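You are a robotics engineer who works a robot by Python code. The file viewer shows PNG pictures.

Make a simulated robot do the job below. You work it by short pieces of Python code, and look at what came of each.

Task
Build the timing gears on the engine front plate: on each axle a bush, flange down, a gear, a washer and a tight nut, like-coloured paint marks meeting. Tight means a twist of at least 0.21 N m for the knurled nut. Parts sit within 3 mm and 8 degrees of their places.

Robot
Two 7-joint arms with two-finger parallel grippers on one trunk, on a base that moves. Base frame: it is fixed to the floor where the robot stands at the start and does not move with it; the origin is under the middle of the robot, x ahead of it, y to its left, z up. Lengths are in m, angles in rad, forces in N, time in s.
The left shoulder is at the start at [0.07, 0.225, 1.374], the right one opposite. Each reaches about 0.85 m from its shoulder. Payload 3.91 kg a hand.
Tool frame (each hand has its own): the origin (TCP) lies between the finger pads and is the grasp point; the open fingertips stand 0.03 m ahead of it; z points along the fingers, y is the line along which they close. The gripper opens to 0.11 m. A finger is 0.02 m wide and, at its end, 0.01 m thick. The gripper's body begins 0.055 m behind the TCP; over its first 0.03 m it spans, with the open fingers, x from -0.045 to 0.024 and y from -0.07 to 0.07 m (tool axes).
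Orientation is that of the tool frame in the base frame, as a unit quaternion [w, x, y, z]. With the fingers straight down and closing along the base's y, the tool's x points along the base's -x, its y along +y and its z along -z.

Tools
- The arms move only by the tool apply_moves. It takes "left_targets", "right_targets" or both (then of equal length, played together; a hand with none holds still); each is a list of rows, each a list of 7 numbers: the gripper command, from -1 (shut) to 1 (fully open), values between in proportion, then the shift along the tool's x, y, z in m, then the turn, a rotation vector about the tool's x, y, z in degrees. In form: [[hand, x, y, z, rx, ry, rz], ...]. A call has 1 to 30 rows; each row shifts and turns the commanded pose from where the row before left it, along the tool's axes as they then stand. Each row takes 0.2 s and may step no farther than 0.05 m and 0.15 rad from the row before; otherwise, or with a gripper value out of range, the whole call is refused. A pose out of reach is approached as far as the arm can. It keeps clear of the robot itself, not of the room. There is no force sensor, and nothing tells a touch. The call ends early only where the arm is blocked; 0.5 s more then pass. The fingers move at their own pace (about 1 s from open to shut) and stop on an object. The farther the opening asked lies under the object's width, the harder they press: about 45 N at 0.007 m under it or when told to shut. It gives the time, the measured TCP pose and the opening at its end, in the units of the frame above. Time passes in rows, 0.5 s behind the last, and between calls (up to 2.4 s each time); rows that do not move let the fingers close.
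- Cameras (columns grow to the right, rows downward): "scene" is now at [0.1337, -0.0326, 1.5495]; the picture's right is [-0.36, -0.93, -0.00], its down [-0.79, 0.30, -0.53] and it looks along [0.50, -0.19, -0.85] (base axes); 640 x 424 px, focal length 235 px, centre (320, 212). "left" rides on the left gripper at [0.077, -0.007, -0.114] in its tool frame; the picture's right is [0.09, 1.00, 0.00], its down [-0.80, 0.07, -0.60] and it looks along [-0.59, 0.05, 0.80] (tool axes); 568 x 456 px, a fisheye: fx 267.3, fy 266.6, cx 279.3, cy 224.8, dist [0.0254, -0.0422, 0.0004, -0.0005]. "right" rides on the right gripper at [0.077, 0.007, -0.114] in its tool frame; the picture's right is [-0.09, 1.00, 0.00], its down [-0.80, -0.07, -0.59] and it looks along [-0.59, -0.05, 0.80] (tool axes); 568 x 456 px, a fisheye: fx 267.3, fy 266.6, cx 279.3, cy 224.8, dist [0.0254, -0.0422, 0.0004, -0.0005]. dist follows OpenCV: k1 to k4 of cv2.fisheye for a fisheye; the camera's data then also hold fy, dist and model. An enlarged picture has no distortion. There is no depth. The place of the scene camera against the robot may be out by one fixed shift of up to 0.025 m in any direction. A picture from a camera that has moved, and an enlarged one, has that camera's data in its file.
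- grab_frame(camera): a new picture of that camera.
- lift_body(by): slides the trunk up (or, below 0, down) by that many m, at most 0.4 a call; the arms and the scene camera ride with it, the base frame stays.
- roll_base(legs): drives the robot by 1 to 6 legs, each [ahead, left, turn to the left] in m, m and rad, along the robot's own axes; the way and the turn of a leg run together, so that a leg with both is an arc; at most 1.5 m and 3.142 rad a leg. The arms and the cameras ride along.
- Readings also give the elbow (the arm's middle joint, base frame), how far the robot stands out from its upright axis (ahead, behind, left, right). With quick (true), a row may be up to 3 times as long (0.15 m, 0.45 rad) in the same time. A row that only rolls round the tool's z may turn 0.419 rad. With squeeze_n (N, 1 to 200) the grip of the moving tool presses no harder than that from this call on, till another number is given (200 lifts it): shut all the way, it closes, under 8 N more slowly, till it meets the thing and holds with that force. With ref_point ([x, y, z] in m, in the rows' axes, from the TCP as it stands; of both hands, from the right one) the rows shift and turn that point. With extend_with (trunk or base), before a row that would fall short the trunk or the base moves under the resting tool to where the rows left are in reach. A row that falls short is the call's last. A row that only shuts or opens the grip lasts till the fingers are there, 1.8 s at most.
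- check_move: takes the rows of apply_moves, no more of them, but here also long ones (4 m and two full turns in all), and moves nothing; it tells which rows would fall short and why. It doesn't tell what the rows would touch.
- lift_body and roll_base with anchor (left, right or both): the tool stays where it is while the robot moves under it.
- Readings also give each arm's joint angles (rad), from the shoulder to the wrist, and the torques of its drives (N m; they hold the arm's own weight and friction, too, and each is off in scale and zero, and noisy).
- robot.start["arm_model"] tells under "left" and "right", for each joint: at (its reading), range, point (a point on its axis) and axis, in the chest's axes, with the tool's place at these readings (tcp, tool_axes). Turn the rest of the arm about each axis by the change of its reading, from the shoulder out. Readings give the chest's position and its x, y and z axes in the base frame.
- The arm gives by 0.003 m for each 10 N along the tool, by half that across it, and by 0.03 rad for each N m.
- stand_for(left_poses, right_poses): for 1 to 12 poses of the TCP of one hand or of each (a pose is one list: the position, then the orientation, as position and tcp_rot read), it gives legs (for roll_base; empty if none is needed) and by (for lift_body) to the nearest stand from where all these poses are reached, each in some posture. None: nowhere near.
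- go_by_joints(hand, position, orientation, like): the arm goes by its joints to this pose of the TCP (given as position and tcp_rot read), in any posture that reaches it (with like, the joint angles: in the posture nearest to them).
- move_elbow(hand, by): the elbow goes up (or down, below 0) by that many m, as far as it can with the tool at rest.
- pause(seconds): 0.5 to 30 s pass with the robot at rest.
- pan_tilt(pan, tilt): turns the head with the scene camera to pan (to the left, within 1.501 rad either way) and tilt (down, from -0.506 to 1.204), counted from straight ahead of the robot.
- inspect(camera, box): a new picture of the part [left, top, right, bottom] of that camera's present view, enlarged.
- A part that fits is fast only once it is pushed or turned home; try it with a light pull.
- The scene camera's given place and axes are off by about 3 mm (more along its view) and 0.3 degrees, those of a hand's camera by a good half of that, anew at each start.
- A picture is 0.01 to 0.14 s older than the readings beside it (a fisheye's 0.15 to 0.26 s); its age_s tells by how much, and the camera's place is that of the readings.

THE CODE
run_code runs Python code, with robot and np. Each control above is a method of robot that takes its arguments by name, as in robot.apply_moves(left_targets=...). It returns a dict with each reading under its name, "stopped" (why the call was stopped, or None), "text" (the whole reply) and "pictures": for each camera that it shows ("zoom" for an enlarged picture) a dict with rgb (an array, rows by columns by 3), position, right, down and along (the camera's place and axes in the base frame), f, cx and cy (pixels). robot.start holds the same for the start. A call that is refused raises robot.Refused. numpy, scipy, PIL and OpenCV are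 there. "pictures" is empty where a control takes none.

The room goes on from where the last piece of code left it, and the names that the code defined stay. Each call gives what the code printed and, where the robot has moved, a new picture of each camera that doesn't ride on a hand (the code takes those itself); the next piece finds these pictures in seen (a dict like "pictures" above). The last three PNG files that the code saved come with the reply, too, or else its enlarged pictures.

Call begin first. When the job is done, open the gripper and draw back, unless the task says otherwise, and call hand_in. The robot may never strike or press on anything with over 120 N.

Request:
begin()

```text
The code runs in /workdir/runs/start0.
clock: 0.0
left_position: [0.6142, 0.0129, 1.0627]
left_tcp_rot: [0.0, 0.0, 1.0, 0.001]
left_gripper_width: 0.1099
left_joint angles: [0.752, -0.267, -0.239, 1.058, -0.093, -1.845, 0.443]
left_joint torques: [24.17, -4.72, -0.41, 11.71, -0.03, 0.14, -0.02]
left_elbow: [0.2773, 0.141, 1.1771]
right_position: [0.3977, -0.3242, 1.1081]
right_tcp_rot: [-0.001, 0.0, 1.0, 0.0]
right_gripper_width: 0.11
right_joint angles: [-0.684, 2.068, 0.497, 2.114, -1.162, 0.195, 2.438]
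right_joint torques: [10.71, 6.26, 6.43, -1.06, 0.04, 0.01, 0.13]
right_elbow: [0.1809, -0.4812, 1.481]
trunk travel left (down, up): [-0.869, 0.071]
robot x, y, heading: [-0.0008, 0.004, -0.002]
stands out: [0.664, 0.265, 0.29, 0.567]
chest position: [0.0057, -0.003, 1.3739]
chest axes: [[1.0, 0.0, -0.0042], [0.0, 1.0, 0.0018], [0.0042, -0.0018, 1.0]]
head pan, tilt: [-0.368, 1.005]
at 0 s; pictures: scene
```

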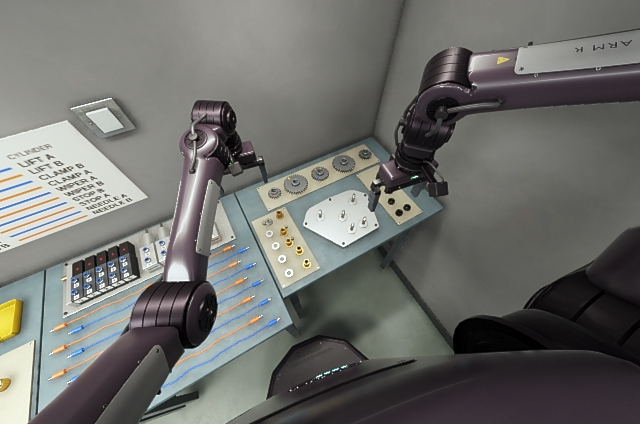

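```python
import numpy as np
from PIL import Image
print(robot.start.keys())
print(robot.start['arm_model'])
r=robot.inspect(camera='scene', box=[240,130,450,290])
z=r['pictures']['zoom']; print({k:v for k,v in z.items() if k!='rgb'}, z['rgb'].shape)
Image.fromarray(z['rgb']).save('a.png')
r=robot.grab_frame(camera='right'); z=r['pictures']['right']; print({k:v for k,v in z.items() if k!='rgb'}, z['rgb'].shape); Image.fromarray(z['rgb']).save('b.png')
r=robot.grab_frame(camera='left'); z=r['pictures']['left']; print({k:v for k,v in z.items() if k!='rgb'}, z['rgb'].shape); Image.fromarray(z['rgb']).save('c.png')
print(r['text'])
```

```text
dict_keys(['stopped', 'text', 'clock', 'left_position', 'left_tcp_rot', 'left_gripper_width', 'left_joint angles', 'left_joint torques', 'left_elbow', 'right_position', 'right_tcp_rot', 'right_gripper_width', 'right_joint angles', 'right_joint torques', 'right_elbow', 'trunk travel left (down, up)', 'robot x, y, heading', 'stands out', 'chest position', 'chest axes', 'head pan, tilt', 'pictures', 'arm_model'])
{'left': {'at': [0.75259, -0.26616, -0.23894, 1.05819, -0.09268, -1.84516, 0.44401], 'range': [[-1.15192, 2.96706], [-0.40143, 2.56563], [-2.56563, 2.56563], [0.03491, 2.51327], [-1.46608, 1.46608], [-2.00713, 2.00713], [-3.00197, 3.00197]], 'point': [[0.0643, 0.1575, 0.0002], [0.0643, 0.2275, 0.0], [0.1239, 0.2037, -0.063], [0.2763, 0.1437, -0.196], [0.5387, 0.0479, -0.1362], [0.6038, 0.017, -0.1153], [0.6042, 0.0168, -0.1703]], 'axis': [[0.0, -1.0, 0.0018], [0.7271, 0.0013, 0.6865], [-0.6623, 0.2644, 0.701], [-0.3476, -0.9373, 0.025], [-0.2517, 0.119, 0.9605], [-0.4297, -0.903, -0.0007], [-0.0073, 0.0027, 1.0]], 'slides': [False, False, False, False, False, False, False], 'tcp': [0.6051, 0.0165, -0.3053], 'tool_axes': [[-1.0,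 0.0001, -0.0073], [0.0001, 1.0, -0.0027], [0.0073, -0.0027, -1.0]]}, 'right': {'at': [-0.68347, 2.06891, 0.4969, 2.11394, -1.16169, 0.19618, 2.43822], 'range': [[-1.15192, 2.96706], [-0.40143, 2.56563], [-2.56563, 2.56563], [0.03491, 2.51327], [-1.46608, 1.46608], [-2.00713, 2.00713], [-3.00197, 3.00197]], 'point': [[0.0643, -0.1525, 0.0007], [0.0643, -0.2225, 0.0009], [0.0913, -0.3015, 0.0345], [0.1733, -0.4813, 0.1083], [0.3751, -0.3092, 0.002], [0.3868, -0.3189, -0.0714], [0.3872, -0.319, -0.1264]], 'axis': [[0.0, -1.0, 0.0018], [-0.778, 0.0012, 0.6283], [0.3002, -0.8778, 0.3733], [0.1143, 0.4217, 0.8995], [0.7464, -0.634, 0.2024], [0.647, 0.7625, 0.0026], [0.0074, -0.0029, -1.0]], 'slides': [False, False, False, False, False, False, False], 'tcp': [0.3882, -0.3194, -0.2614], 'tool_axes': [[-1.0, 0.0003, -0.0074], [0.0003, 1.0, -0.0029], [0.0074, -0.0029, -1.0]]}}
{'position': array([ 0.1337, -0.0326,  1.5495]), 'right': array([-3.597e-01, -9.331e-01, -2.000e-04]), 'down': array([-0.7898,  0.3046, -0.5324]), 'along': array([ 0.4968, -0.1913, -0.8465]), 'f': 622.5, 'cx': 253.8, 'cy': 217.3, 'age_s': 0.1} (424, 640, 3)
{'position': array([ 0.3202, -0.317 ,  1.2212]), 'right': array([ 0.0881,  0.9961, -0.    ]), 'down': array([ 0.8001, -0.0708,  0.5957]), 'along': array([ 0.5935, -0.0525, -0.8032]), 'f': 267.3, 'cx': 279.3, 'cy': 224.8, 'fy': 266.6, 'dist': array([ 0.0254, -0.0422,  0.0004, -0.0005]), 'model': 'fisheye', 'age_s': 0.249} (456, 568, 3)
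{'position': array([0.5365, 0.0051, 1.178 ]), 'right': array([-0.0887,  0.996 ,  0.0017]), 'down': array([0.8013, 0.0703, 0.5942]), 'along': array([ 0.5917,  0.0541, -0.8043]), 'f': 267.3, 'cx': 279.3, 'cy': 224.8, 'fy': 266.6, 'dist': array([ 0.0254, -0.0422,  0.0004, -0.0005]), 'model': 'fisheye', 'age_s': 0.176} (456, 568, 3)
taken
at 0 s; pictures: a.png, b.png, c.png
```

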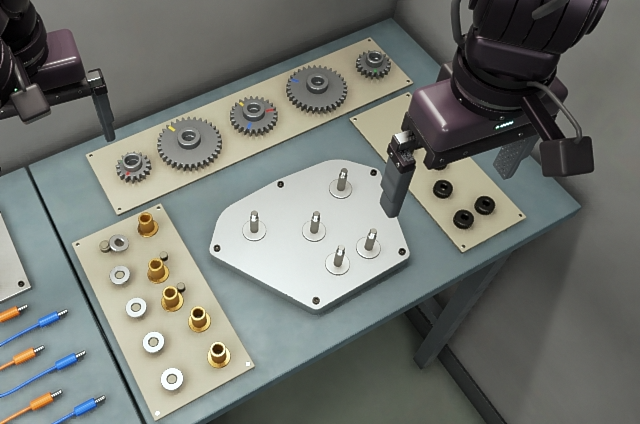

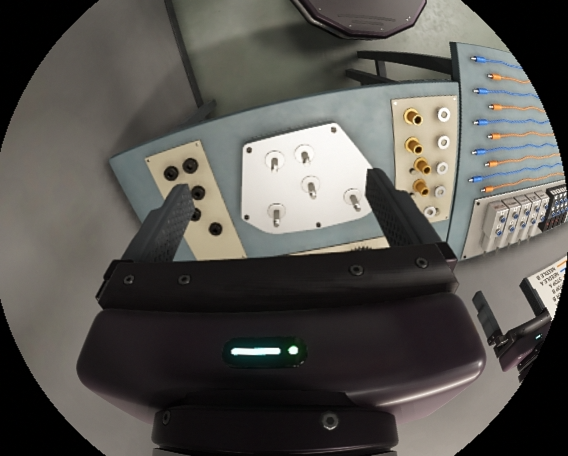

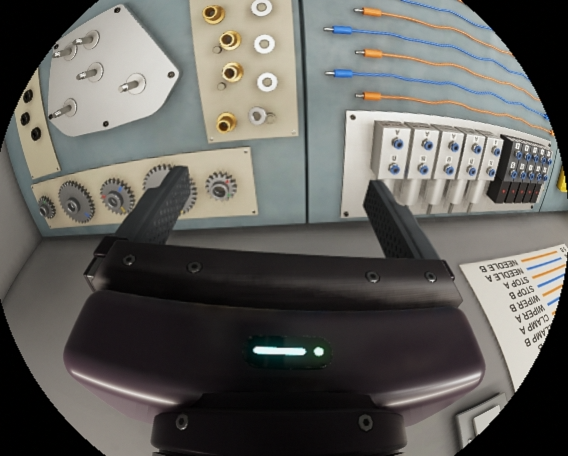

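```python
def zoom(cam, box, name):
    r=robot.inspect(camera=cam, box=box); z=r['pictures']['zoom']; Image.fromarray(z['rgb']).save(name); return z
zA=zoom('scene',[255,140,385,215],'a.png')
zB=zoom('scene',[245,200,335,295],'b.png')
zC=zoom('scene',[295,180,425,255],'c.png')
```

```text
at 0 s; pictures: a.png, b.png, c.png
```

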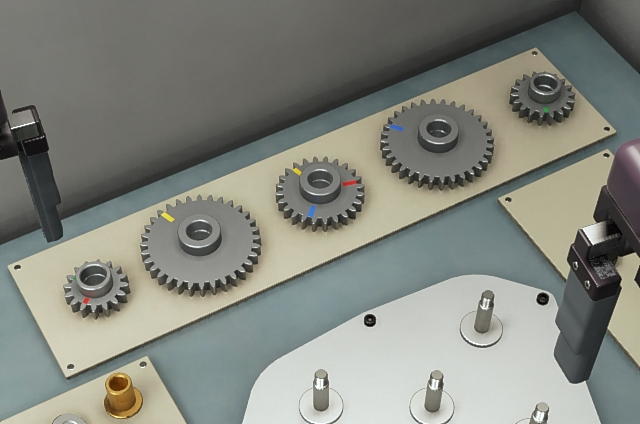

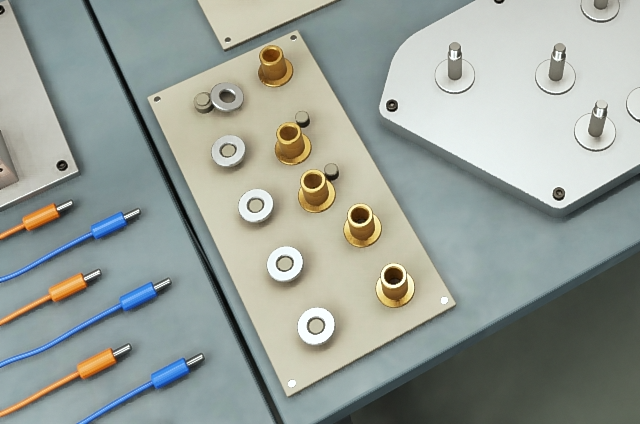

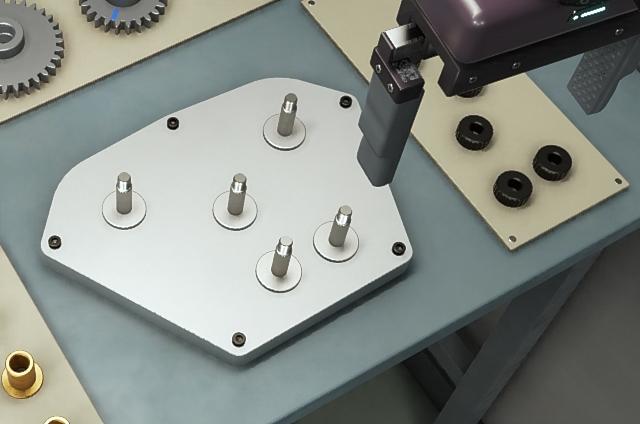

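```python
import cv2, json
from scipy.spatial.transform import Rotation as Rot
from scipy.optimize import least_squares
np.set_printoptions(precision=4, suppress=True, linewidth=160)
def q2R(q): return Rot.from_quat([q[1],q[2],q[3],q[0]]).as_matrix()
def R2q(R):
    q=Rot.from_matrix(R).as_quat(); return [q[3],q[0],q[1],q[2]]
def camR(c): 
    M=np.array([c['right'],c['down'],c['along']]).T
    U,S,Vt=np.linalg.svd(M); return U@Vt
def ray(c,u,v):
    fy=c.get('fy',c['f'])
    x=(u-c['cx'])/c['f']; y=(v-c['cy'])/fy
    if c.get('model')=='fisheye':
        td=np.hypot(x,y); k=c['dist']; t=td
        for _ in range(20):
            t=td/(1+k[0]*t**2+k[1]*t**4+k[2]*t**6+k[3]*t**8)
        d=np.array([x/td*np.sin(t),y/td*np.sin(t),np.cos(t)])
    else:
        d=np.array([x,y,1.]); d/=np.linalg.norm(d)
    return camR(c)@d
def proj(c,P):
    P=np.atleast_2d(P); p=(P-np.array(c['position']))@camR(c); fy=c.get('fy',c['f'])
    if c.get('model')=='fisheye':
        r=np.hypot(p[:,0],p[:,1]); t=np.arctan2(r,p[:,2]); k=c['dist']
        td=t*(1+k[0]*t**2+k[1]*t**4+k[2]*t**6+k[3]*t**8)
        return np.c_[c['cx']+c['f']*td*p[:,0]/r, c['cy']+fy*td*p[:,1]/r]
    return np.c_[c['cx']+c['f']*p[:,0]/p[:,2], c['cy']+fy*p[:,1]/p[:,2]]
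def onz(c,u,v,z):
    d=ray(c,u,v); o=np.array(c['position']); return o+d*(z-o[2])/d[2]
def tri(obs):
    A=np.zeros((3,3)); b=np.zeros(3)
    for c,u,v in obs:
        d=ray(c,u,v); M=np.eye(3)-np.outer(d,d); A+=M; b+=M@np.array(c['position'])
    P=np.linalg.solve(A,b)
    res=[np.linalg.norm(np.cross(P-np.array(c['position']),ray(c,u,v))) for c,u,v in obs]
    return P,np.array(res)
def grab(cam,name=None):
    z=robot.grab_frame(camera=cam)['pictures'][cam]
    if name: Image.fromarray(z['rgb']).save(name)
    return z
cR=grab('right'); cL=grab('left')
zR=zoom('right',[230,110,390,240],'a.png')
zL=zoom('left',[30,0,200,140],'b.png')
print({k:v for k,v in zR.items() if k!='rgb'}, zR['rgb'].shape)
# plate screws
for s,r_,l in [((55,242),None,(172,74)),((173,123),(318,224),(105,124)),((346,101),(247,216),None),((399,248),(251,150),None),((239,339),(334,130),(117,10))]:
    o=[(zC,*s)]
    if r_: o.append((cR,*r_))
    if l: o.append((cL,*l))
    print(tri(o))
```

```text
{'position': array([ 0.3202, -0.317 ,  1.2212]), 'right': array([ 0.0881,  0.9961, -0.    ]), 'down': array([ 0.8001, -0.0708,  0.5957]), 'along': array([ 0.5935, -0.0525, -0.8032]), 'f': 850.4, 'cx': 168.6, 'cy': 465.6, 'age_s': 0.249} (568, 568, 3)
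(array([ 0.5645, -0.1466,  0.7724]), array([0.0068, 0.0068]))
(array([ 0.6324, -0.2677,  0.7937]), array([0.0132, 0.0068, 0.0068]))
(array([ 0.5928, -0.4011,  0.8017]), array([0.0092, 0.0092]))
(array([ 0.4693, -0.3823,  0.778 ]), array([0.0107, 0.0107]))
(array([ 0.441 , -0.2395,  0.7916]), array([0.0133, 0.0093, 0.0062]))
at 0 s; pictures: a.png, b.png
```

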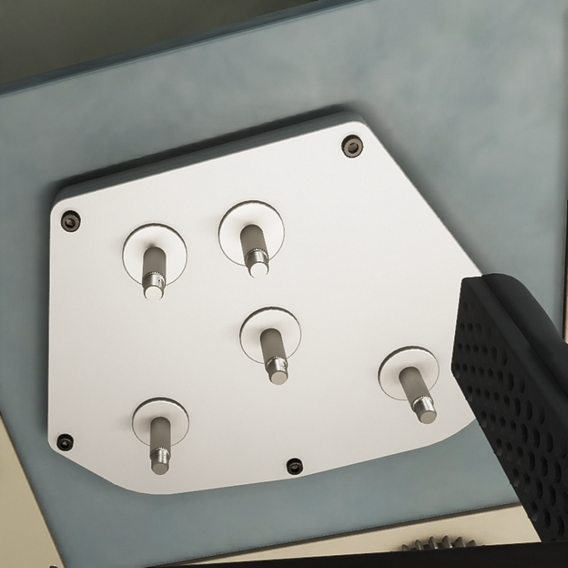

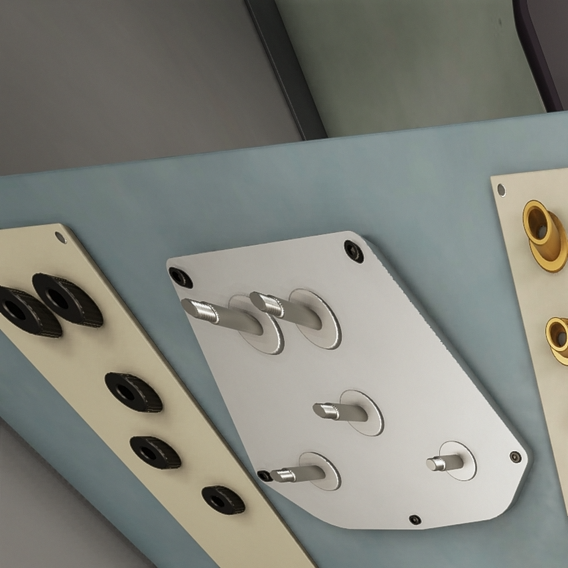

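```python
for a,b in [((70,221),(180,277)),((352,146),(353,251)),((64,442),(264,476)),((294,466),(415,520))]:
    print('screw',tri([(zR,*a),(zL,*b)]))
for a,b in [((154,255),(255,324)),((251,232),(314,319)),((270,335),(361,413)),((160,421),(319,471)),((408,372),(458,461))]:
    print('base',tri([(zR,*a),(zL,*b)]))
for a,b in [((154,293),(190,308)),((259,270),(258,300)),((279,377),(320,411)),((160,468),(277,476)),((427,417),(431,464))]:
    print('top',tri([(zR,*a),(zL,*b)]))
print(robot.start['text'])
```

```text
screw (array([ 0.4711, -0.38  ,  0.8033]), array([0.0006, 0.0006]))
screw (array([ 0.4462, -0.2397,  0.8035]), array([0.0009, 0.0009]))
screw (array([ 0.6063, -0.4053,  0.8024]), array([0.0002, 0.0002]))
screw (array([ 0.6368, -0.2674,  0.8013]), array([0.0006, 0.0006]))
base (array([ 0.4927, -0.3395,  0.8032]), array([0.0007, 0.0007]))
base (array([ 0.4852, -0.2893,  0.8029]), array([0.0004, 0.0004]))
base (array([ 0.5447, -0.2807,  0.8027]), array([0.0005, 0.0005]))
base (array([ 0.5966, -0.3465,  0.802 ]), array([0.0001, 0.0001]))
base (array([ 0.5758, -0.2027,  0.8012]), array([0.0008, 0.0008]))
top (array([ 0.4935, -0.3391,  0.8477]), array([0.0004, 0.0004]))
top (array([ 0.4856, -0.2888,  0.8476]), array([0.001, 0.001]))
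top (array([ 0.5454, -0.2803,  0.8466]), array([0.0005, 0.0005]))
top (array([ 0.5975, -0.346 ,  0.8464]), array([0.0007, 0.0007]))
top (array([ 0.5759, -0.2028,  0.8466]), array([0.0012, 0.0012]))
clock: 0.0
left_position: [0.6142, 0.0129, 1.0627]
left_tcp_rot: [0.0, 0.0, 1.0, 0.001]
left_gripper_width: 0.1099
left_joint angles: [0.752, -0.267, -0.239, 1.058, -0.093, -1.845, 0.443]
left_joint torques: [24.17, -4.72, -0.41, 11.71, -0.03, 0.14, -0.02]
left_elbow: [0.2773, 0.141, 1.1771]
right_position: [0.3977, -0.3242, 1.1081]
right_tcp_rot: [-0.001, 0.0, 1.0, 0.0]
right_gripper_width: 0.11
right_joint angles: [-0.684, 2.068, 0.497, 2.114, -1.162, 0.195, 2.438]
right_joint torques: [10.71, 6.26, 6.43, -1.06, 0.04, 0.01, 0.13]
right_elbow: [0.1809, -0.4812, 1.481]
trunk travel left (down, up): [-0.869, 0.071]
robot x, y, heading: [-0.0008, 0.004, -0.002]
stands out: [0.664, 0.265, 0.29, 0.567]
chest position: [0.0057, -0.003, 1.3739]
chest axes: [[1.0, 0.0, -0.0042], [0.0, 1.0, 0.0018], [0.0042, -0.0018, 1.0]]
head pan, tilt: [-0.368, 1.005]
at 0 s; pictures: none, as the robot has not moved
```

```python
AX0={'S2':(0.4931,-0.3393),'S1':(0.4854,-0.2890),'C':(0.5450,-0.2805),'LR':(0.597,-0.3463),'LL':(0.5758,-0.2028)}
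pix={'S2':(336,241),'S1':(278,271),'C':(235,210),'LR':(284,131),'LL':(124,210)}
sp=[((0.4711,-0.38,0.8033),(399,248)),((0.4462,-0.2397,0.8035),(239,339)),((0.6063,-0.4053,0.8024),(346,101)),((0.6368,-0.2674,0.8013),(173,123))]
sp+=[((*AX0[k],0.8025),pix[k]) for k in AX0]
def f(s):
    c=dict(zC); c['position']=zC['position']+s
    return (proj(c,np.array([p for p,_ in sp]))-np.array([q for _,q in sp])).ravel()
sol=least_squares(f,np.zeros(3)); print(sol.x, np.abs(sol.fun).max())
SH=sol.x
def sc(c): c=dict(c); c['position']=c['position']+SH; return c
for n,p in dict(G1=(97,290),G2=(201,243),G3=(320,193),G4=(438,141),G5=(543,97)).items(): print(n,onz(sc(zA),*p,0.80))
for i,p in enumerate([(275,72),(293,149),(316,196),(362,229),(395,290)]): print('bush',i,onz(sc(zB),*p,0.79))
for i,p in enumerate([(227,97),(228,151),(256,206),(285,264),(316,326)]): print('wash',i,onz(sc(zB),*p,0.795))
for i,p in enumerate([(474,130),(552,160),(512,187)]): print('nut',i,onz(sc(zC),*p,0.80))
qd=[0,0,1,0]
poses=[[0.68,-0.08,0.81]+qd,[0.73,-0.47,0.81]+qd,[0.42,-0.05,0.80]+qd,[0.6,-0.05,0.80]+qd,[0.47,-0.52,0.8]+qd,[0.72,-0.28,0.92]+qd,[0.485,-0.29,0.92]+qd]
print(robot.stand_for(right_poses=poses))
```

```text
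[ 0.0225 -0.0077  0.0027] 1.001400685349239
G1 [ 0.7444 -0.0736  0.8   ]
G2 [ 0.7604 -0.1671  0.8   ]
G3 [ 0.7758 -0.279   0.8   ]
G4 [ 0.7948 -0.3981  0.8   ]
G5 [ 0.8101 -0.5095  0.8   ]
bush 0 [ 0.641  -0.0642  0.79  ]
bush 1 [ 0.5651 -0.0577  0.79  ]
bush 2 [ 0.5186 -0.0629  0.79  ]
bush 3 [ 0.479 -0.088  0.79 ]
bush 4 [ 0.4235 -0.0957  0.79  ]
wash 0 [ 0.6287 -0.0201  0.795 ]
wash 1 [ 0.5796 -0.0082  0.795 ]
wash 2 [ 0.5249 -0.0165  0.795 ]
wash 3 [ 0.4709 -0.0243  0.795 ]
wash 4 [ 0.4168 -0.0322  0.795 ]
nut 0 [ 0.5456 -0.4881  0.8   ]
nut 1 [ 0.4988 -0.5302  0.8   ]
nut 2 [ 0.4885 -0.4881  0.8   ]
{'stopped': None, 'text': 'legs: [[0.075, -0.15, 0.0], [0.0, 0.0, 0.524]]\nby: -0.2', 'legs': [[0.075, -0.15, 0.0], [0.0, 0.0, 0.524]], 'by': -0.2, 'pictures': {}}
at 0 s; pictures: scene
```

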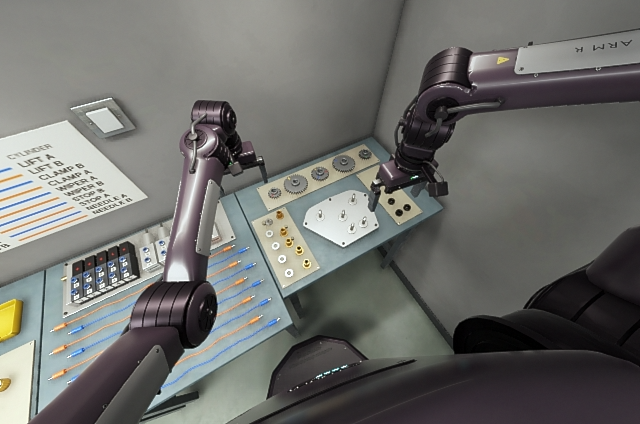

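```python
import time
zF=zoom('scene',[200,230,480,415],'a.png')
zF2=zoom('right',[150,0,470,130],'b.png')
r=robot.pan_tilt(pan=-1.0,tilt=0.9); print(r['text'])
```

```text
clock: 1.4
left_position: [0.6143, 0.0134, 1.0628]
left_tcp_rot: [0.0, 0.0, 1.0, 0.001]
left_gripper_width: 0.1099
left_joint angles: [0.754, -0.265, -0.239, 1.058, -0.093, -1.847, 0.443]
left_joint torques: [24.98, -4.63, -0.31, 11.68, -0.01, 0.07, -0.05]
left_elbow: [0.2773, 0.141, 1.1771]
right_position: [0.3982, -0.3242, 1.1081]
right_tcp_rot: [-0.002, 0.0, 1.0, 0.001]
right_gripper_width: 0.11
right_joint angles: [-0.684, 2.07, 0.497, 2.112, -1.161, 0.199, 2.436]
right_joint torques: [10.7, 6.37, 6.34, -1.2, 0.03, 0.0, 0.1]
right_elbow: [0.178, -0.485, 1.4782]
trunk travel left (down, up): [-0.869, 0.071]
robot x, y, heading: [-0.0008, 0.004, -0.002]
stands out: [0.664, 0.265, 0.29, 0.567]
chest position: [0.0058, -0.003, 1.3739]
chest axes: [[1.0, 0.0, -0.0042], [0.0, 1.0, 0.0018], [0.0042, -0.0018, 1.0]]
head pan, tilt: [-1.0, 0.899]
at 1 s; pictures: scene, a.png, b.png
```

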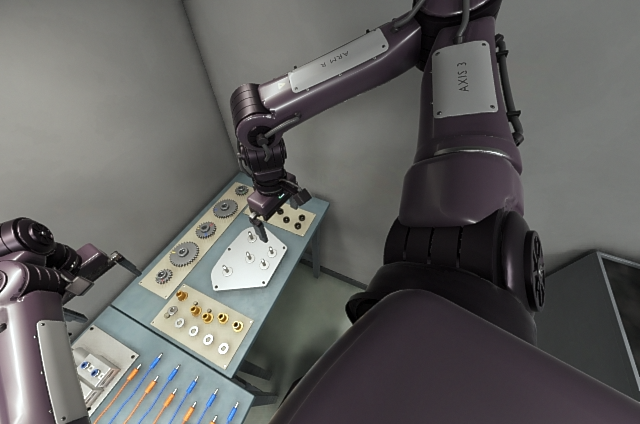

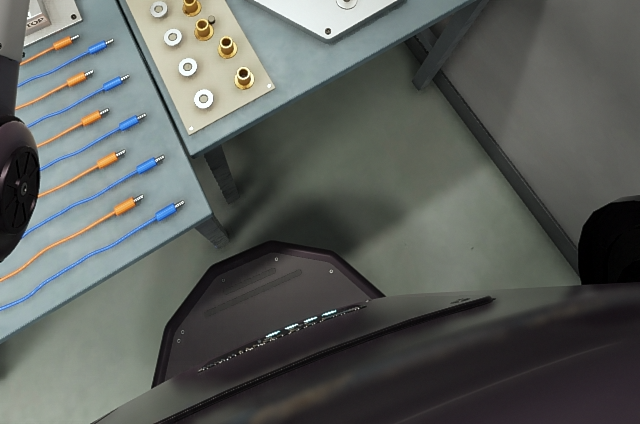

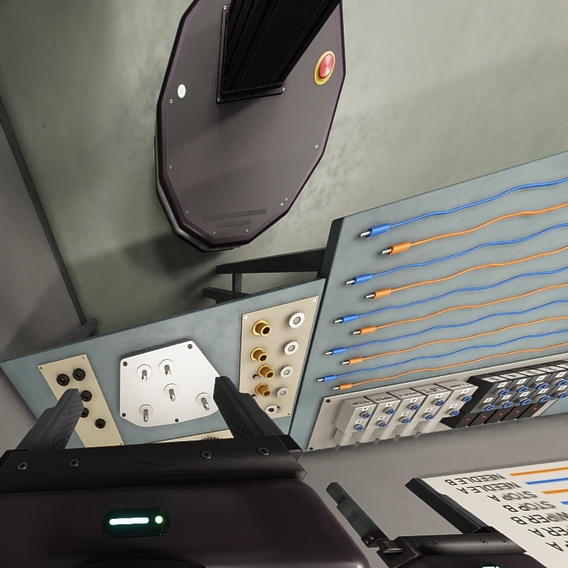

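```python
F=sc(zF)
print('leg pneu',onz(F,222,245,0),'leg gear L',onz(F,232,200,0),'leg gear R',onz(F,419,88,0))
print('wall floor',onz(F,440,95,0),onz(F,570,265,0))
print('table corner pneu',onz(F,212,213,0.785),onz(F,0,332,0.785),'gear front',onz(F,194,153,0.785),onz(F,470,0,0.785))
for zz in (0.2,0.3):
    print(zz,[onz(F,*p,zz).round(3) for p in [(163,328),(208,270),(268,241),(333,252),(383,295)]])
    print(zz,[onz(zF2,*p,zz).round(3) for p in [(160,105),(165,190),(180,222),(212,245),(250,238),(292,203),(328,150),(345,75)]])
print([onz(zF2,*p,0).round(3) for p in [(217,270),(203,293),(75,338)]])
s=sc(seen['scene'])
print('other',onz(s,597,251,0.8),onz(s,530,290,0.8), onz(s,597,251,0.4))
print('table far', onz(s,240,171,0.785),onz(s,329,203,0.785),onz(s,110,303,0.785))
AM=robot.start['arm_model']
def fk(hand,q,full=False):
    m=AM[hand]; T=np.eye(4); pts=[]
    for i in range(7):
        a=np.array(m['axis'][i]); a=a/np.linalg.norm(a); p=np.array(m['point'][i])
        pts.append((T@np.r_[p,1])[:3])
        R=Rot.from_rotvec(a*(q[i]-m['at'][i])).as_matrix()
        M=np.eye(4); M[:3,:3]=R; M[:3,3]=p-R@p; T=T@M
    P=(T@np.r_[m['tcp'],1])[:3]; R=T[:3,:3]@np.array(m['tool_axes']).T
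    return (P,R,pts) if full else (P,R)
print(fk('right',r['right_joint angles']))
```

```text
leg pneu [0.3098 0.0443 0.    ] leg gear L [ 0.4012 -0.0136  0.    ] leg gear R [ 0.492  -0.6296  0.    ]
wall floor [ 0.4511 -0.6769  0.    ] [-0.0473 -0.7583  0.    ]
table corner pneu [0.2719 0.0021 0.785 ] [0.2398 0.2731 0.785 ] gear front [0.3526 0.0025 0.785 ] [ 0.4209 -0.4801  0.785 ]
0.2 [array([0.189, 0.195, 0.2  ]), array([0.255, 0.077, 0.2  ]), array([ 0.261, -0.065,  0.2  ]), array([ 0.188, -0.192,  0.2  ]), array([ 0.076, -0.258,  0.2  ])]
0.2 [array([-0.079, -0.245,  0.2  ]), array([ 0.09 , -0.236,  0.2  ]), array([ 0.174, -0.183,  0.2  ]), array([ 0.249, -0.058,  0.2  ]), array([0.242, 0.085, 0.2  ]), array([0.161, 0.213, 0.2  ]), array([0.051, 0.288, 0.2  ]), array([-0.081,  0.276,  0.2  ])]
0.3 [array([0.186, 0.178, 0.3  ]), array([0.248, 0.068, 0.3  ]), array([ 0.253, -0.063,  0.3  ]), array([ 0.186, -0.181,  0.3  ]), array([ 0.082, -0.242,  0.3  ])]
0.3 [array([-0.04 , -0.252,  0.3  ]), array([ 0.113, -0.244,  0.3  ]), array([ 0.188, -0.197,  0.3  ]), array([ 0.256, -0.084,  0.3  ]), array([0.249, 0.046, 0.3  ]), array([0.177, 0.162, 0.3  ]), array([0.077, 0.229, 0.3  ]), array([-0.041,  0.218,  0.3  ])]
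[array([0.331, 0.027, 0.   ]), array([ 0.422, -0.035,  0.   ]), array([ 0.582, -0.772,  0.   ])]
other [-0.5003 -0.9902  0.8   ] [-0.3039 -0.6926  0.8   ] [-0.8305 -1.4645  0.4   ]
table far [ 0.9228 -0.6071  0.785 ] [ 0.4513 -0.6671  0.785 ] [0.8241 0.0758 0.785 ]
(array([ 0.3884, -0.3194, -0.2613]), array([[-1.    , -0.001 ,  0.0061],
       [-0.001 ,  1.    , -0.0016],
       [-0.0061, -0.0016, -1.    ]]))
at 1 s; pictures: none, as the robot has not moved
```

```python
def Rdown(yaw):  # yaw=0: tool x along -base x
    return Rot.from_euler('z',yaw).as_matrix()@np.diag([-1.,1,-1])
def ik(hand,P,R,q0,margin=0.05,w=1e-3):
    rg=np.array(AM[hand]['range']); lo=rg[:,0]+margin; hi=rg[:,1]-margin
    def f(q):
        p,Rr=fk(hand,q); return np.r_[p-P,0.2*Rot.from_matrix(Rr@R.T).as_rotvec(),w*(q-q0)]
    s=least_squares(f,np.clip(q0,lo+1e-3,hi-1e-3),bounds=(lo,hi),max_nfev=60)
    return s.x,np.linalg.norm(s.fun[:6])
q0=np.array(r['right_joint angles'])
for name in ('right','left'):
    m=AM[name]; P=np.array(m['point']); print(name,[np.linalg.norm(P[i+1]-P[i]).round(4) for i in range(6)])
sh=np.array([0.0643,-0.2225,0])
for dz in (-0.55,-0.45,-0.35,-0.25):
  for ang in (-20,10,50):
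    out=[]
    q=q0.copy()
    for d in (0.3,0.25,0.2,0.3,0.4,0.45,0.5,0.55,0.58,0.6,0.62):
        P=sh+[d*np.cos(np.radians(ang)),d*np.sin(np.radians(ang)),dz]
        q,e=ik('right',P,Rdown(0),q)
        out.append(f"{d}:{'ok' if e<0.002 else 'NO'}")
    print(dz,ang,' '.join(out))
```

```text
right [np.float64(0.07), np.float64(0.09), np.float64(0.2109), np.float64(0.2857), np.float64(0.075), np.float64(0.055)]
left [np.float64(0.07), np.float64(0.0899), np.float64(0.211), np.float64(0.2857), np.float64(0.075), np.float64(0.055)]
-0.55 -20 0.3:NO 0.25:NO 0.2:ok 0.3:ok 0.4:ok 0.45:ok 0.5:ok 0.55:ok 0.58:NO 0.6:NO 0.62:NO
-0.55 10 0.3:NO 0.25:NO 0.2:NO 0.3:NO 0.4:NO 0.45:NO 0.5:NO 0.55:NO 0.58:NO 0.6:NO 0.62:NO
-0.55 50 0.3:NO 0.25:NO 0.2:NO 0.3:NO 0.4:NO 0.45:NO 0.5:NO 0.55:NO 0.58:NO 0.6:NO 0.62:NO
-0.45 -20 0.3:NO 0.25:NO 0.2:NO 0.3:NO 0.4:NO 0.45:NO 0.5:NO 0.55:NO 0.58:NO 0.6:NO 0.62:NO
-0.45 10 0.3:NO 0.25:NO 0.2:NO 0.3:NO 0.4:NO 0.45:NO 0.5:NO 0.55:NO 0.58:NO 0.6:NO 0.62:NO
-0.45 50 0.3:NO 0.25:NO 0.2:NO 0.3:NO 0.4:NO 0.45:NO 0.5:NO 0.55:NO 0.58:NO 0.6:NO 0.62:NO
-0.35 -20 0.3:ok 0.25:ok 0.2:ok 0.3:ok 0.4:ok 0.45:ok 0.5:NO 0.55:NO 0.58:NO 0.6:NO 0.62:NO
-0.35 10 0.3:NO 0.25:NO 0.2:NO 0.3:NO 0.4:NO 0.45:NO 0.5:NO 0.55:NO 0.58:NO 0.6:NO 0.62:NO
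-0.35 50 0.3:NO 0.25:NO 0.2:NO 0.3:NO 0.4:NO 0.45:NO 0.5:NO 0.55:NO 0.58:NO 0.6:NO 0.62:NO
-0.25 -20 0.3:ok 0.25:ok 0.2:NO 0.3:ok 0.4:ok 0.45:ok 0.5:ok 0.55:ok 0.58:NO 0.6:NO 0.62:NO
-0.25 10 0.3:ok 0.25:NO 0.2:NO 0.3:ok 0.4:NO 0.45:NO 0.5:NO 0.55:NO 0.58:NO 0.6:NO 0.62:NO
-0.25 50 0.3:NO 0.25:NO 0.2:NO 0.3:NO 0.4:NO 0.45:NO 0.5:NO 0.55:NO 0.58:NO 0.6:NO 0.62:NO
at 1 s; pictures: none, as the robot has not moved
```

```python
def rv2R(a,t):
    K=np.array([[0,-a[2],a[1]],[a[2],0,-a[0]],[-a[1],a[0],0]]); return np.eye(3)+np.sin(t)*K+(1-np.cos(t))*K@K
AMn={h:dict(ax=np.array(AM[h]['axis'])/np.linalg.norm(AM[h]['axis'],axis=1)[:,None],pt=np.array(AM[h]['point']),at=np.array(AM[h]['at']),tcp=np.array(AM[h]['tcp']),TA=np.array(AM[h]['tool_axes']).T,rg=np.array(AM[h]['range'])) for h in AM}
def fkJ(hand,q):
    m=AMn[hand]; R=np.eye(3); t=np.zeros(3); ps=[]; As=[]
    for i in range(7):
        ps.append(R@m['pt'][i]+t); As.append(R@m['ax'][i])
        Ri=rv2R(m['ax'][i],q[i]-m['at'][i]); t=t+R@(m['pt'][i]-Ri@m['pt'][i]); R=R@Ri
    P=R@m['tcp']+t; ps=np.array(ps); As=np.array(As)
    J=np.r_[np.cross(As,P-ps).T,As.T]
    return P,R@m['TA'],J,ps
def ik(hand,P,R,q0,margin=0.05,it=80):
    rg=AMn[hand]['rg']; lo=rg[:,0]+margin; hi=rg[:,1]-margin; q=np.clip(np.array(q0,float),lo,hi)
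    W=np.r_[1,1,1,.3,.3,.3]
    for _ in range(it):
        p,Rr,J,_=fkJ(hand,q); e=W*np.r_[P-p,Rot.from_matrix(R@Rr.T).as_rotvec()]
        if np.linalg.norm(e)<2e-4: break
        J=J*W[:,None]; free=np.ones(7,bool)
        for _ in range(3):
            Jf=J*free; dq=Jf.T@np.linalg.solve(Jf@Jf.T+1e-4*np.eye(6),e)
            bad=((q<=lo+1e-9)&(dq<0))|((q>=hi-1e-9)&(dq>0))
            if not bad.any(): break
            free&=~bad
        s=min(1,0.3/max(1e-9,np.abs(dq).max())); q=np.clip(q+s*dq,lo,hi)
    return q,np.linalg.norm(e)
rng=np.random.default_rng(0)
def ikall(hand,P,R,n=12,margin=0.1):
    rg=AMn[hand]['rg']; out=[]
    for i in range(n):
        q,e=ik(hand,P,R,rng.uniform(rg[:,0],rg[:,1]),margin,40)
        if e<1e-3: out.append(q)
    return out
t0=time.time()
for dz in (-0.55,-0.45,-0.35,-0.25):
  for ang in (-20,10,50):
    out=[]
    for d in (0.2,0.3,0.4,0.5,0.55,0.6):
        P=sh+[d*np.cos(np.radians(ang)),d*np.sin(np.radians(ang)),dz]
        out.append(f"{d}:{len(ikall('right',P,Rdown(0),8))}")
    print(dz,ang,' '.join(out))
print(time.time()-t0)
for q in ikall('right',sh+[0.45,0,-0.4],Rdown(0),30): print(q, fkJ('right',q)[3][3]-sh)
```

```text
-0.55 -20 0.2:0 0.3:4 0.4:5 0.5:3 0.55:1 0.6:0
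-0.55 10 0.2:5 0.3:2 0.4:6 0.5:3 0.55:3 0.6:0
-0.55 50 0.2:1 0.3:3 0.4:3 0.5:0 0.55:0 0.6:0
-0.45 -20 0.2:3 0.3:2 0.4:2 0.5:8 0.55:3 0.6:2
-0.45 10 0.2:4 0.3:1 0.4:4 0.5:2 0.55:3 0.6:1
-0.45 50 0.2:5 0.3:4 0.4:5 0.5:0 0.55:0 0.6:0
-0.35 -20 0.2:0 0.3:2 0.4:2 0.5:4 0.55:4 0.6:1
-0.35 10 0.2:0 0.3:3 0.4:2 0.5:2 0.55:3 0.6:2
-0.35 50 0.2:0 0.3:2 0.4:1 0.5:0 0.55:0 0.6:0
-0.25 -20 0.2:0 0.3:3 0.4:1 0.5:3 0.55:2 0.6:3
-0.25 10 0.2:0 0.3:0 0.4:2 0.5:1 0.55:2 0.6:5
-0.25 50 0.2:0 0.3:1 0.4:0 0.5:0 0.55:0 0.6:0
15.04360055923462
[ 1.2451  0.6865 -1.5207  1.3631 -1.3642 -0.2078  2.2191] [ 0.2324 -0.1748 -0.0753]
[ 1.6652  0.5874 -2.2086  1.4618 -0.9967  0.1427  2.4602] [ 0.2585 -0.1529  0.0146]
[ 1.6611  0.5897 -2.2016  1.4607 -1.0014  0.1394  2.4569] [ 0.2582 -0.1534  0.0136]
[ 0.3634  0.1675 -0.3505  1.4684  0.9651 -1.9071 -0.6601] [ 0.1242 -0.0437 -0.2694]
[ 0.3636 -0.1711  0.3518  1.4685 -0.9656 -1.9071  0.6602] [ 0.1242  0.0438 -0.2694]
[ 0.268  -0.0538  0.1035  1.5608 -0.2979 -1.8382  0.2022] [ 0.0997  0.0136 -0.2824]
[ 0.3624 -0.1702  0.3497  1.4697 -0.9602 -1.9063  0.6564] [ 0.1239  0.0436 -0.2696]
[ 1.2657  0.6869 -1.5541  1.3676 -1.3494 -0.1895  2.2281] [ 0.2337 -0.1749 -0.0711]
[ 1.4616  0.6657 -1.8693  1.4121 -1.198  -0.0242  2.3247] [ 0.2457 -0.1703 -0.0308]
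[ 1.377   0.6806 -1.7331  1.3929 -1.2663 -0.0942  2.2803] [ 0.2405 -0.1735 -0.0484]
[ 1.4349  0.6715 -1.8262  1.406  -1.2202 -0.0461  2.3101] [ 0.244  -0.1715 -0.0364]
[ 1.2472  0.6866 -1.524   1.3637 -1.3627 -0.206   2.2201] [ 0.2325 -0.1748 -0.0749]
[ 0.3584  0.1633 -0.3409  1.4735  0.9417 -1.903  -0.6438] [ 0.1229 -0.0426 -0.2702]
[ 0.2585  0.0097 -0.0224  1.5696  0.0659 -1.8326 -0.0448] [ 0.0972 -0.0029 -0.2836]
[ 1.3551  0.6831 -1.6979  1.3881 -1.2831 -0.1126  2.2697] [ 0.2391 -0.1741 -0.0529]
at 1 s; pictures: none, as the robot has not moved
```

```python
def ikm(hand,P,R,q0,it=60):
    # IK with null-space centring on joints 1..6
    rg=AMn[hand]['rg']; lo=rg[:,0]; hi=rg[:,1]; q=np.array(q0,float); W=np.r_[1,1,1,.3,.3,.3]
    lo=lo.copy(); hi=hi.copy(); lo[6]=-99; hi[6]=99
    for k in range(it):
        p,Rr,J,ps=fkJ(hand,q); e=W*np.r_[P-p,Rot.from_matrix(R@Rr.T).as_rotvec()]; J=J*W[:,None]
        Jp=J.T@np.linalg.inv(J@J.T+1e-5*np.eye(6))
        g=np.exp(-(q-lo)/0.15)-np.exp(-(hi-q)/0.15); g[6]=0
        dq=Jp@e+(np.eye(7)-Jp@J)@np.clip(g,-1,1)*(0.5 if k<it-8 else 0)
        q=q+dq*min(1,0.25/max(1e-9,np.abs(dq).max()))
    return q,np.linalg.norm(e),np.minimum(q-lo,hi-q).min(),ps
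pts={'G1':(0.744,-0.074,0.82),'G3':(0.776,-0.279,0.82),'G5':(0.81,-0.51,0.82),'G5u':(0.81,-0.51,0.90),'w0':(0.629,-0.02,0.82),'w4':(0.417,-0.032,0.82),'n':(0.4988,-0.53,0.82),'S1':(0.485,-0.289,0.85),'S1u':(0.485,-0.289,0.95),'LL':(0.576,-0.2,0.85),'LR':(0.597,-0.346,0.85)}
def wall_d(p): return (np.array(p[:2])-[0.4511,-0.6769])@np.array([-0.145,0.989])
qs=np.array([1.5,0.66,-1.9,1.41,-1.17,0.0,2.34])
for bx,by,h,zc in [(0.075,-0.15,0.524,1.174),(0.10,-0.18,0.5,1.22),(0.06,-0.22,0.8,1.22),(0.10,-0.22,0.6,1.22),(0.10,-0.22,0.6,1.17),(0.14,-0.2,0.3,1.22)]:
    Rb=Rot.from_euler('z',h).as_matrix(); o=np.array([bx,by,zc]); s=[]
    for n,p in pts.items():
        q,e,mg,ps=ikm('right',Rb.T@(np.array(p)-o),Rdown(0),qs)
        el=Rb@ps[3]+o
        s.append(f"{n}:{mg:.2f}{'!' if e>1e-3 else ''}/w{wall_d(el):.2f}/z{el[2]:.2f}")
    print((bx,by,h,zc),(Rb@sh+o).round(3),' '.join(s))
```

```text
(0.075, -0.15, 0.524, 1.174) [ 0.242 -0.31   1.174] G1:0.33/w0.40/z1.18 G3:0.31/w0.27/z1.18 G5:0.12/w0.26/z1.14 G5u:0.06/w0.26/z1.18 w0:0.37/w0.39/z1.21 w4:0.42/w0.41/z1.23 n:0.45/w0.10/z1.25 S1:0.08/w0.12/z1.17 S1u:-0.22/w0.12/z1.18 LL:0.26/w0.21/z1.22 LR:0.09/w0.12/z1.17
(0.1, -0.18, 0.5, 1.22) [ 0.263 -0.344  1.22 ] G1:0.36/w0.40/z1.19 G3:0.38/w0.24/z1.21 G5:0.38/w0.20/z1.18 G5u:0.22/w0.18/z1.23 w0:0.40/w0.39/z1.22 w4:0.42/w0.42/z1.23 n:0.46/w0.06/z1.27 S1:0.20/w0.11/z1.21 S1u:0.03/w0.10/z1.25 LL:0.34/w0.21/z1.24 LR:0.25/w0.10/z1.22
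(0.06, -0.22, 0.8, 1.22) [ 0.264 -0.329  1.22 ] G1:0.37/w0.39/z1.20 G3:0.37/w0.24/z1.21 G5:0.42/w0.21/z1.18 G5u:0.16/w0.19/z1.22 w0:0.39/w0.39/z1.22 w4:0.40/w0.42/z1.22 n:0.36/w0.10/z1.33 S1:0.18/w0.12/z1.23 S1u:-0.00/w0.13/z1.34 LL:0.28/w0.20/z1.22 LR:0.33/w0.11/z1.24
(0.1, -0.22, 0.6, 1.22) [ 0.279 -0.367  1.22 ] G1:0.37/w0.38/z1.20 G3:0.38/w0.22/z1.21 G5:0.37/w0.15/z1.20 G5u:0.19/w0.13/z1.23 w0:0.40/w0.39/z1.21 w4:0.42/w0.42/z1.23 n:0.37/w0.04/z1.28 S1:0.18/w0.11/z1.21 S1u:0.00/w0.10/z1.25 LL:0.34/w0.20/z1.24 LR:0.25/w0.08/z1.21
(0.1, -0.22, 0.6, 1.17) [ 0.279 -0.367  1.17 ] G1:0.33/w0.37/z1.18 G3:0.31/w0.21/z1.19 G5:0.26/w0.14/z1.17 G5u:0.08/w0.13/z1.21 w0:0.38/w0.38/z1.20 w4:0.43/w0.42/z1.23 n:0.27/w0.04/z1.26 S1:0.08/w0.10/z1.18 S1u:-0.06/w0.09/z1.22 LL:0.28/w0.19/z1.22 LR:0.08/w0.08/z1.17
(0.14, -0.2, 0.3, 1.22) [ 0.267 -0.394  1.22 ] G1:0.26/w0.41/z1.18 G3:0.38/w0.22/z1.21 G5:0.37/w0.14/z1.19 G5u:0.25/w0.13/z1.24 w0:0.32/w0.39/z1.20 w4:0.29/w0.40/z1.21 n:0.37/w0.01/z1.23 S1:0.23/w0.12/z1.23 S1u:0.06/w0.11/z1.32 LL:0.39/w0.21/z1.25 LR:0.32/w0.08/z1.23
at 1 s; pictures: none, as the robot has not moved
```

```python
ST={'r':r}
GR={'left':1.0,'right':1.0}
def pose(h='right'):
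    r=ST['r']; return np.array(r[h+'_position'],float), q2R(np.array(r[h+'_tcp_rot'],float))
def g_of(w): return float(np.clip(2*w/0.11-1,-1,1))
def yaw_of(R): return float(np.arctan2(-R[1,0],-R[0,0]))
def rows_to(p0,R0,p1,R1,g,step=0.035,astep=0.12,nmin=1):
    rv=Rot.from_matrix(R0.T@R1).as_rotvec()
    n=max(nmin,int(np.ceil(np.linalg.norm(p1-p0)/step)),int(np.ceil(np.linalg.norm(rv)/astep)))
    rows=[]
    for i in range(n):
        Ri=R0@Rot.from_rotvec(rv*i/n).as_matrix()
        rows.append([g,*(Ri.T@(p1-p0)/n),*np.degrees(rv/n)])
    return [[float(x) for x in row] for row in rows]
def play(h,rows,**kw):
    for i in range(0,len(rows),30):
        r=robot.apply_moves(**{h+'_targets':rows[i:i+30]},**kw); ST['r']=r
        if r['stopped']:
            print('STOPPED:',r['stopped']); return False
    return True
def status(h='right'):
    r=ST['r']; p,R=pose(h)
    print(h,'p',p,'yaw %.1f'%np.degrees(yaw_of(R)),'tilt',R[:2,2].round(4),'w',r[h+'_gripper_width'],'q',np.round(r[h+'_joint angles'],2),'el',np.round(r[h+'_elbow'],3),'tq',r[h+'_joint torques'],'chest',np.round(r['chest position'],3))
print(r['right_tcp_rot'],r['right_position'])
p,R=pose('left')
rows=rows_to(p,R,np.array([0.52,0.13,1.10]),Rdown(0),1.0)+rows_to(np.array([0.52,0.13,1.10]),Rdown(0),np.array([0.45,0.33,1.10]),Rdown(0),1.0)
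print(robot.check_move(left_targets=rows)['text'])
```

```text
[-0.002, 0.0, 1.0, 0.001] [0.3982, -0.3242, 1.1081]
left hand would fall short: row 3, 4, 5, 6, 7, 8, 9, 10, 11, 12 (row 3: joint 6 at its end (1 is at the shoulder); short by 0.016 m and 0.0 rad; another posture of the arm reaches the last pose; with extend_with the robot looks for a place from which the rows are in reach)
at 1 s; pictures: scene
```

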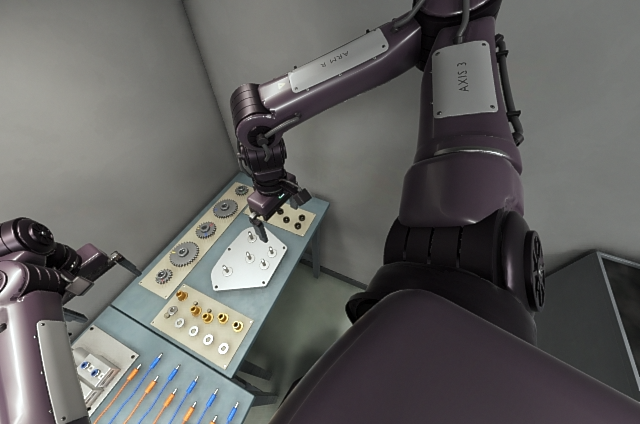

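```python
r=robot.pan_tilt(pan=1.1,tilt=0.6); ST['r']=r
```

```text
at 4 s; pictures: scene
```

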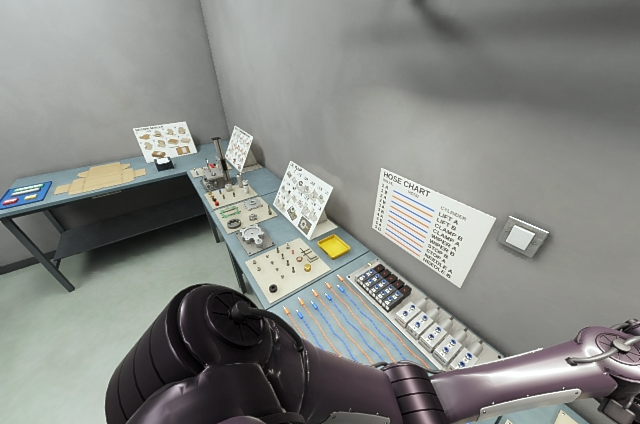

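```python
p,R=pose('left')
rows=rows_to(p,R,np.array([0.50,0.25,1.03]),Rdown(0),1.0)
c=robot.check_move(left_targets=rows); print(c['text'])
if 'short' not in c['text'].split('\n')[0] or 'no row' in c['text']:
    play('left',rows); status('left')
```

```text
every row is in reach
STOPPED: stopped in row 1 (left hand): the arm was blocked (arm near the robot's body); the commanded pose is now the measured one
left p [0.6142 0.0132 1.0629] yaw -0.0 tilt [0.    0.002] w 0.1099 q [ 0.75 -0.26 -0.24  1.06 -0.09 -1.85  0.44] el [0.277 0.141 1.177] tq [24.43, -5.33, -0.32, 11.45, 0.01, 0.05, 0.03] chest [ 0.006 -0.003  1.374]
at 4 s; pictures: scene
```

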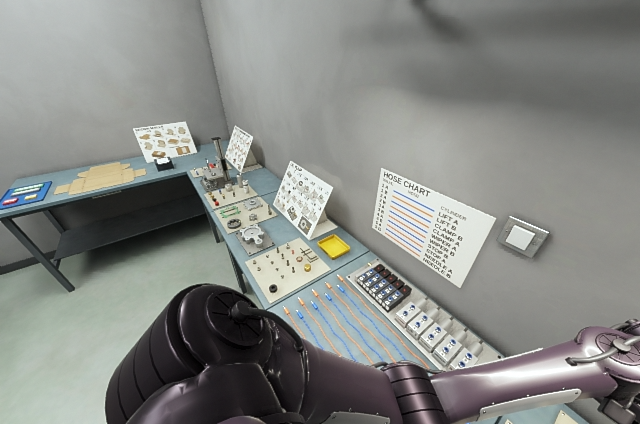

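```python
p,R=pose('left')
rows=rows_to(p,R,np.array([0.60,0.16,1.063]),Rdown(0),1.0)
c=robot.check_move(left_targets=rows); print(c['text'])
play('left',rows); status('left')
```

```text
every row is in reach
STOPPED: stopped in row 1 (left hand): the arm was blocked (arm near the robot's body); the commanded pose is now the measured one
left p [0.6139 0.0128 1.0629] yaw -0.0 tilt [0.    0.002] w 0.1099 q [ 0.75 -0.27 -0.24  1.06 -0.09 -1.85  0.44] el [0.28  0.141 1.177] tq [24.65, -4.72, -1.34, 10.75, -0.02, 0.04, 0.0] chest [ 0.006 -0.003  1.374]
at 5 s; pictures: scene
```

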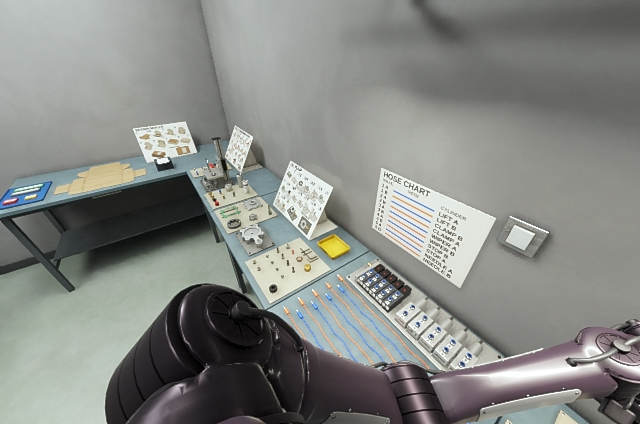

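```python
r=robot.pan_tilt(pan=-0.368,tilt=1.005); ST['r']=r
try:
    r=robot.move_elbow(hand='left',by=0.04); ST['r']=r; print(r['stopped']); print(r['text'][:300]); status('left')
except robot.Refused as e: print('refused',e)
```

```text
None
clock: 7.4
left_position: [0.6139, 0.013, 1.063]
left_tcp_rot: [0.0, 0.0, 1.0, 0.001]
left_gripper_width: 0.1099
left_joint angles: [0.752, -0.265, -0.239, 1.059, -0.093, -1.847, 0.443]
left_joint torques: [24.83, -4.93, -0.51, 11.48, 0.0, 0.08, 0.06]
left_elbow: [0.2813, 0.1414, 1.1755]
left hand o
left p [0.6139 0.013  1.063 ] yaw -0.0 tilt [0.    0.002] w 0.1099 q [ 0.75 -0.26 -0.24  1.06 -0.09 -1.85  0.44] el [0.281 0.141 1.176] tq [24.83, -4.93, -0.51, 11.48, 0.0, 0.08, 0.06] chest [ 0.006 -0.003  1.374]
at 7 s; pictures: scene
```

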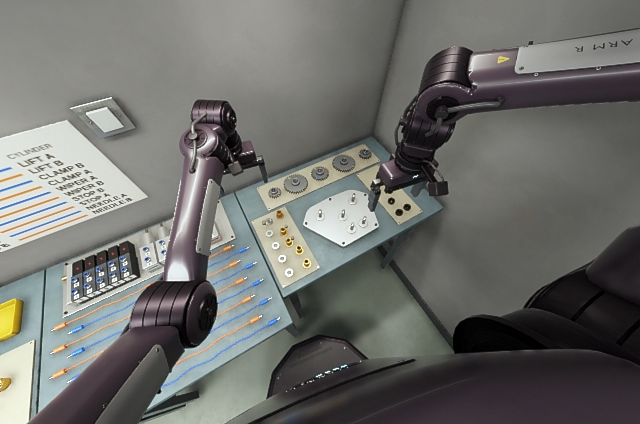

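```python
print(r['text'][-700:])
try:
    r=robot.go_by_joints(hand='left',position=[0.55,0.22,1.06],orientation=[0,0,1,0],like=[0.6,0.1,-0.2,1.2,0.3,-1.8,0.0]); ST['r']=r; print(r['stopped']); status('left')
except robot.Refused as e: print('refused',e)
```

```text
, -0.51, 11.48, 0.0, 0.08, 0.06]
left_elbow: [0.2813, 0.1414, 1.1755]
left hand out of reach, approached as far as the arm can: row 1
right_position: [0.3976, -0.3241, 1.1081]
right_tcp_rot: [-0.002, 0.0, 1.0, 0.001]
right_gripper_width: 0.11
right_joint angles: [-0.684, 2.068, 0.497, 2.114, -1.162, 0.197, 2.438]
right_joint torques: [10.79, 6.1, 6.55, -1.06, 0.03, 0.01, 0.11]
right_elbow: [0.177, -0.4827, 1.4786]
trunk travel left (down, up): [-0.869, 0.071]
robot x, y, heading: [-0.0008, 0.004, -0.002]
stands out: [0.664, 0.265, 0.29, 0.567]
chest position: [0.0057, -0.003, 1.3739]
chest axes: [[1.0, 0.0, -0.0042], [0.0, 1.0, 0.0018], [0.0042, -0.0018, 1.0]]
head pan, tilt: [-0.368, 1.005]
None
left p [0.5515 0.2194 1.0603] yaw 0.2 tilt [-0.002 -0.004] w 0.1099 q [ 1.59  0.64 -1.79  1.38 -1.36  0.06  2.31] el [0.321 0.391 1.384] tq [22.43, -0.95, 8.39, -0.47, -0.29, 0.11, -0.04] chest [ 0.008 -0.002  1.383]
at 11 s; pictures: scene
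```

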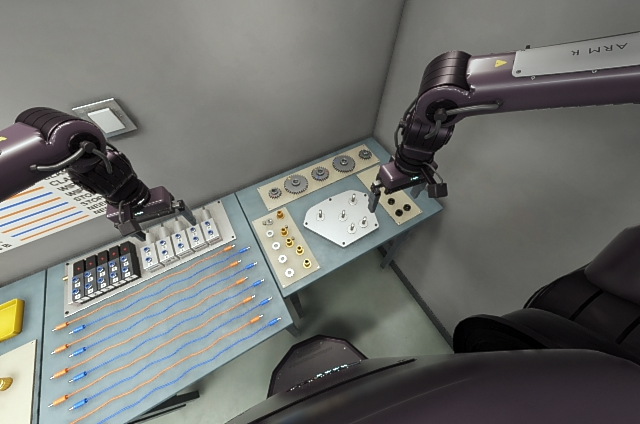

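```python
def mv(p1,R1=None,g=None,h='right',step=0.035,astep=0.12,nmin=1,check=True,**kw):
    p,R=pose(h)
    if R1 is None: R1=Rdown(yaw_of(R))
    if g is not None: GR[h]=g
    rows=rows_to(p,R,np.array(p1,float),R1,GR[h],step,astep,nmin)
    if check:
        t=robot.check_move(**{h+'_targets':rows[:30]})['text']
        if 'every row' not in t: print('CHECK:',t); return False
    return play(h,rows,**kw)
print(mv([0.45,0.32,1.15],Rdown(0),h='left')); status('left')
print(mv([0.48,-0.30,1.10],Rdown(0))); status()
r=robot.lift_body(by=-0.12); ST['r']=r; status(); status('left')
```

```text
True
left p [0.447  0.3207 1.151 ] yaw -0.5 tilt [0.    0.008] w 0.1099 q [ 2.15  1.08 -2.16  1.9  -1.42  0.22  2.33] el [0.21  0.48  1.453] tq [16.9, -5.14, 8.88, -2.21, 0.04, 0.13, -0.02] chest [ 0.004 -0.     1.377]
True
right p [ 0.4806 -0.3012  1.1008] yaw -0.0 tilt [-0.004  0.   ] w 0.11 q [-0.91  2.34  0.61  1.81 -1.03  0.32  2.45] el [ 0.251 -0.436  1.493] tq [14.84, 3.27, 6.29, -1.91, -0.02, -0.04, 0.14] chest [0.006 0.    1.377]
right p [ 0.4811 -0.3004  0.981 ] yaw 0.0 tilt [-0.004  0.002] w 0.11 q [-0.92  2.34  0.62  1.81 -1.04  0.32  2.45] el [ 0.251 -0.434  1.375] tq [14.13, 4.04, 6.27, -2.42, 0.12, -0.07, 0.13] chest [0.004 0.001 1.258]
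left p [0.4481 0.3203 1.031 ] yaw -0.5 tilt [0.    0.008] w 0.1099 q [ 2.15  1.07 -2.17  1.9  -1.42  0.22  2.33] el [0.208 0.479 1.336] tq [16.97, -4.73, 8.54, -2.68, 0.08, 0.1, -0.13] chest [0.004 0.001 1.258]
at 17 s; pictures: scene
```

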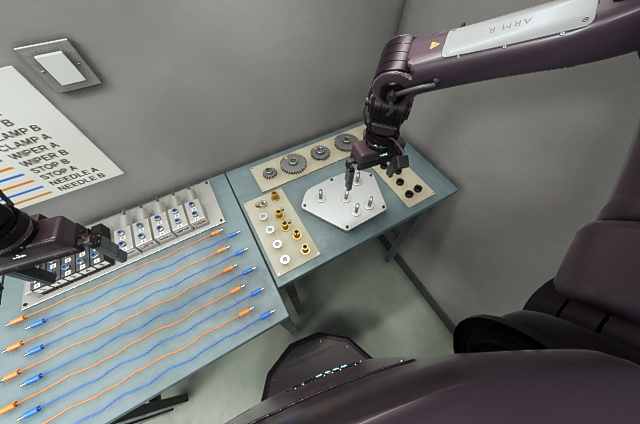

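```python
r=robot.lift_body(by=0.12); ST['r']=r
try:
    r=robot.go_by_joints(hand='right',position=[0.50,-0.27,1.05],orientation=[0,0,1,0],like=[1.8,0.8,-2.0,1.7,-1.3,0.1,2.34]); ST['r']=r; print(r['stopped']); status()
except robot.Refused as e: print('refused',e)
```

```text
None
right p [ 0.5001 -0.2702  1.0496] yaw -0.1 tilt [-0.004  0.002] w 0.11 q [ 1.69  0.86 -1.93  1.64 -1.29  0.06  2.34] el [ 0.279 -0.44   1.395] tq [15.79, -1.84, 7.82, 0.22, -0.06, -0.1, 0.16] chest [ 0.005 -0.     1.378]
at 25 s; pictures: scene
```

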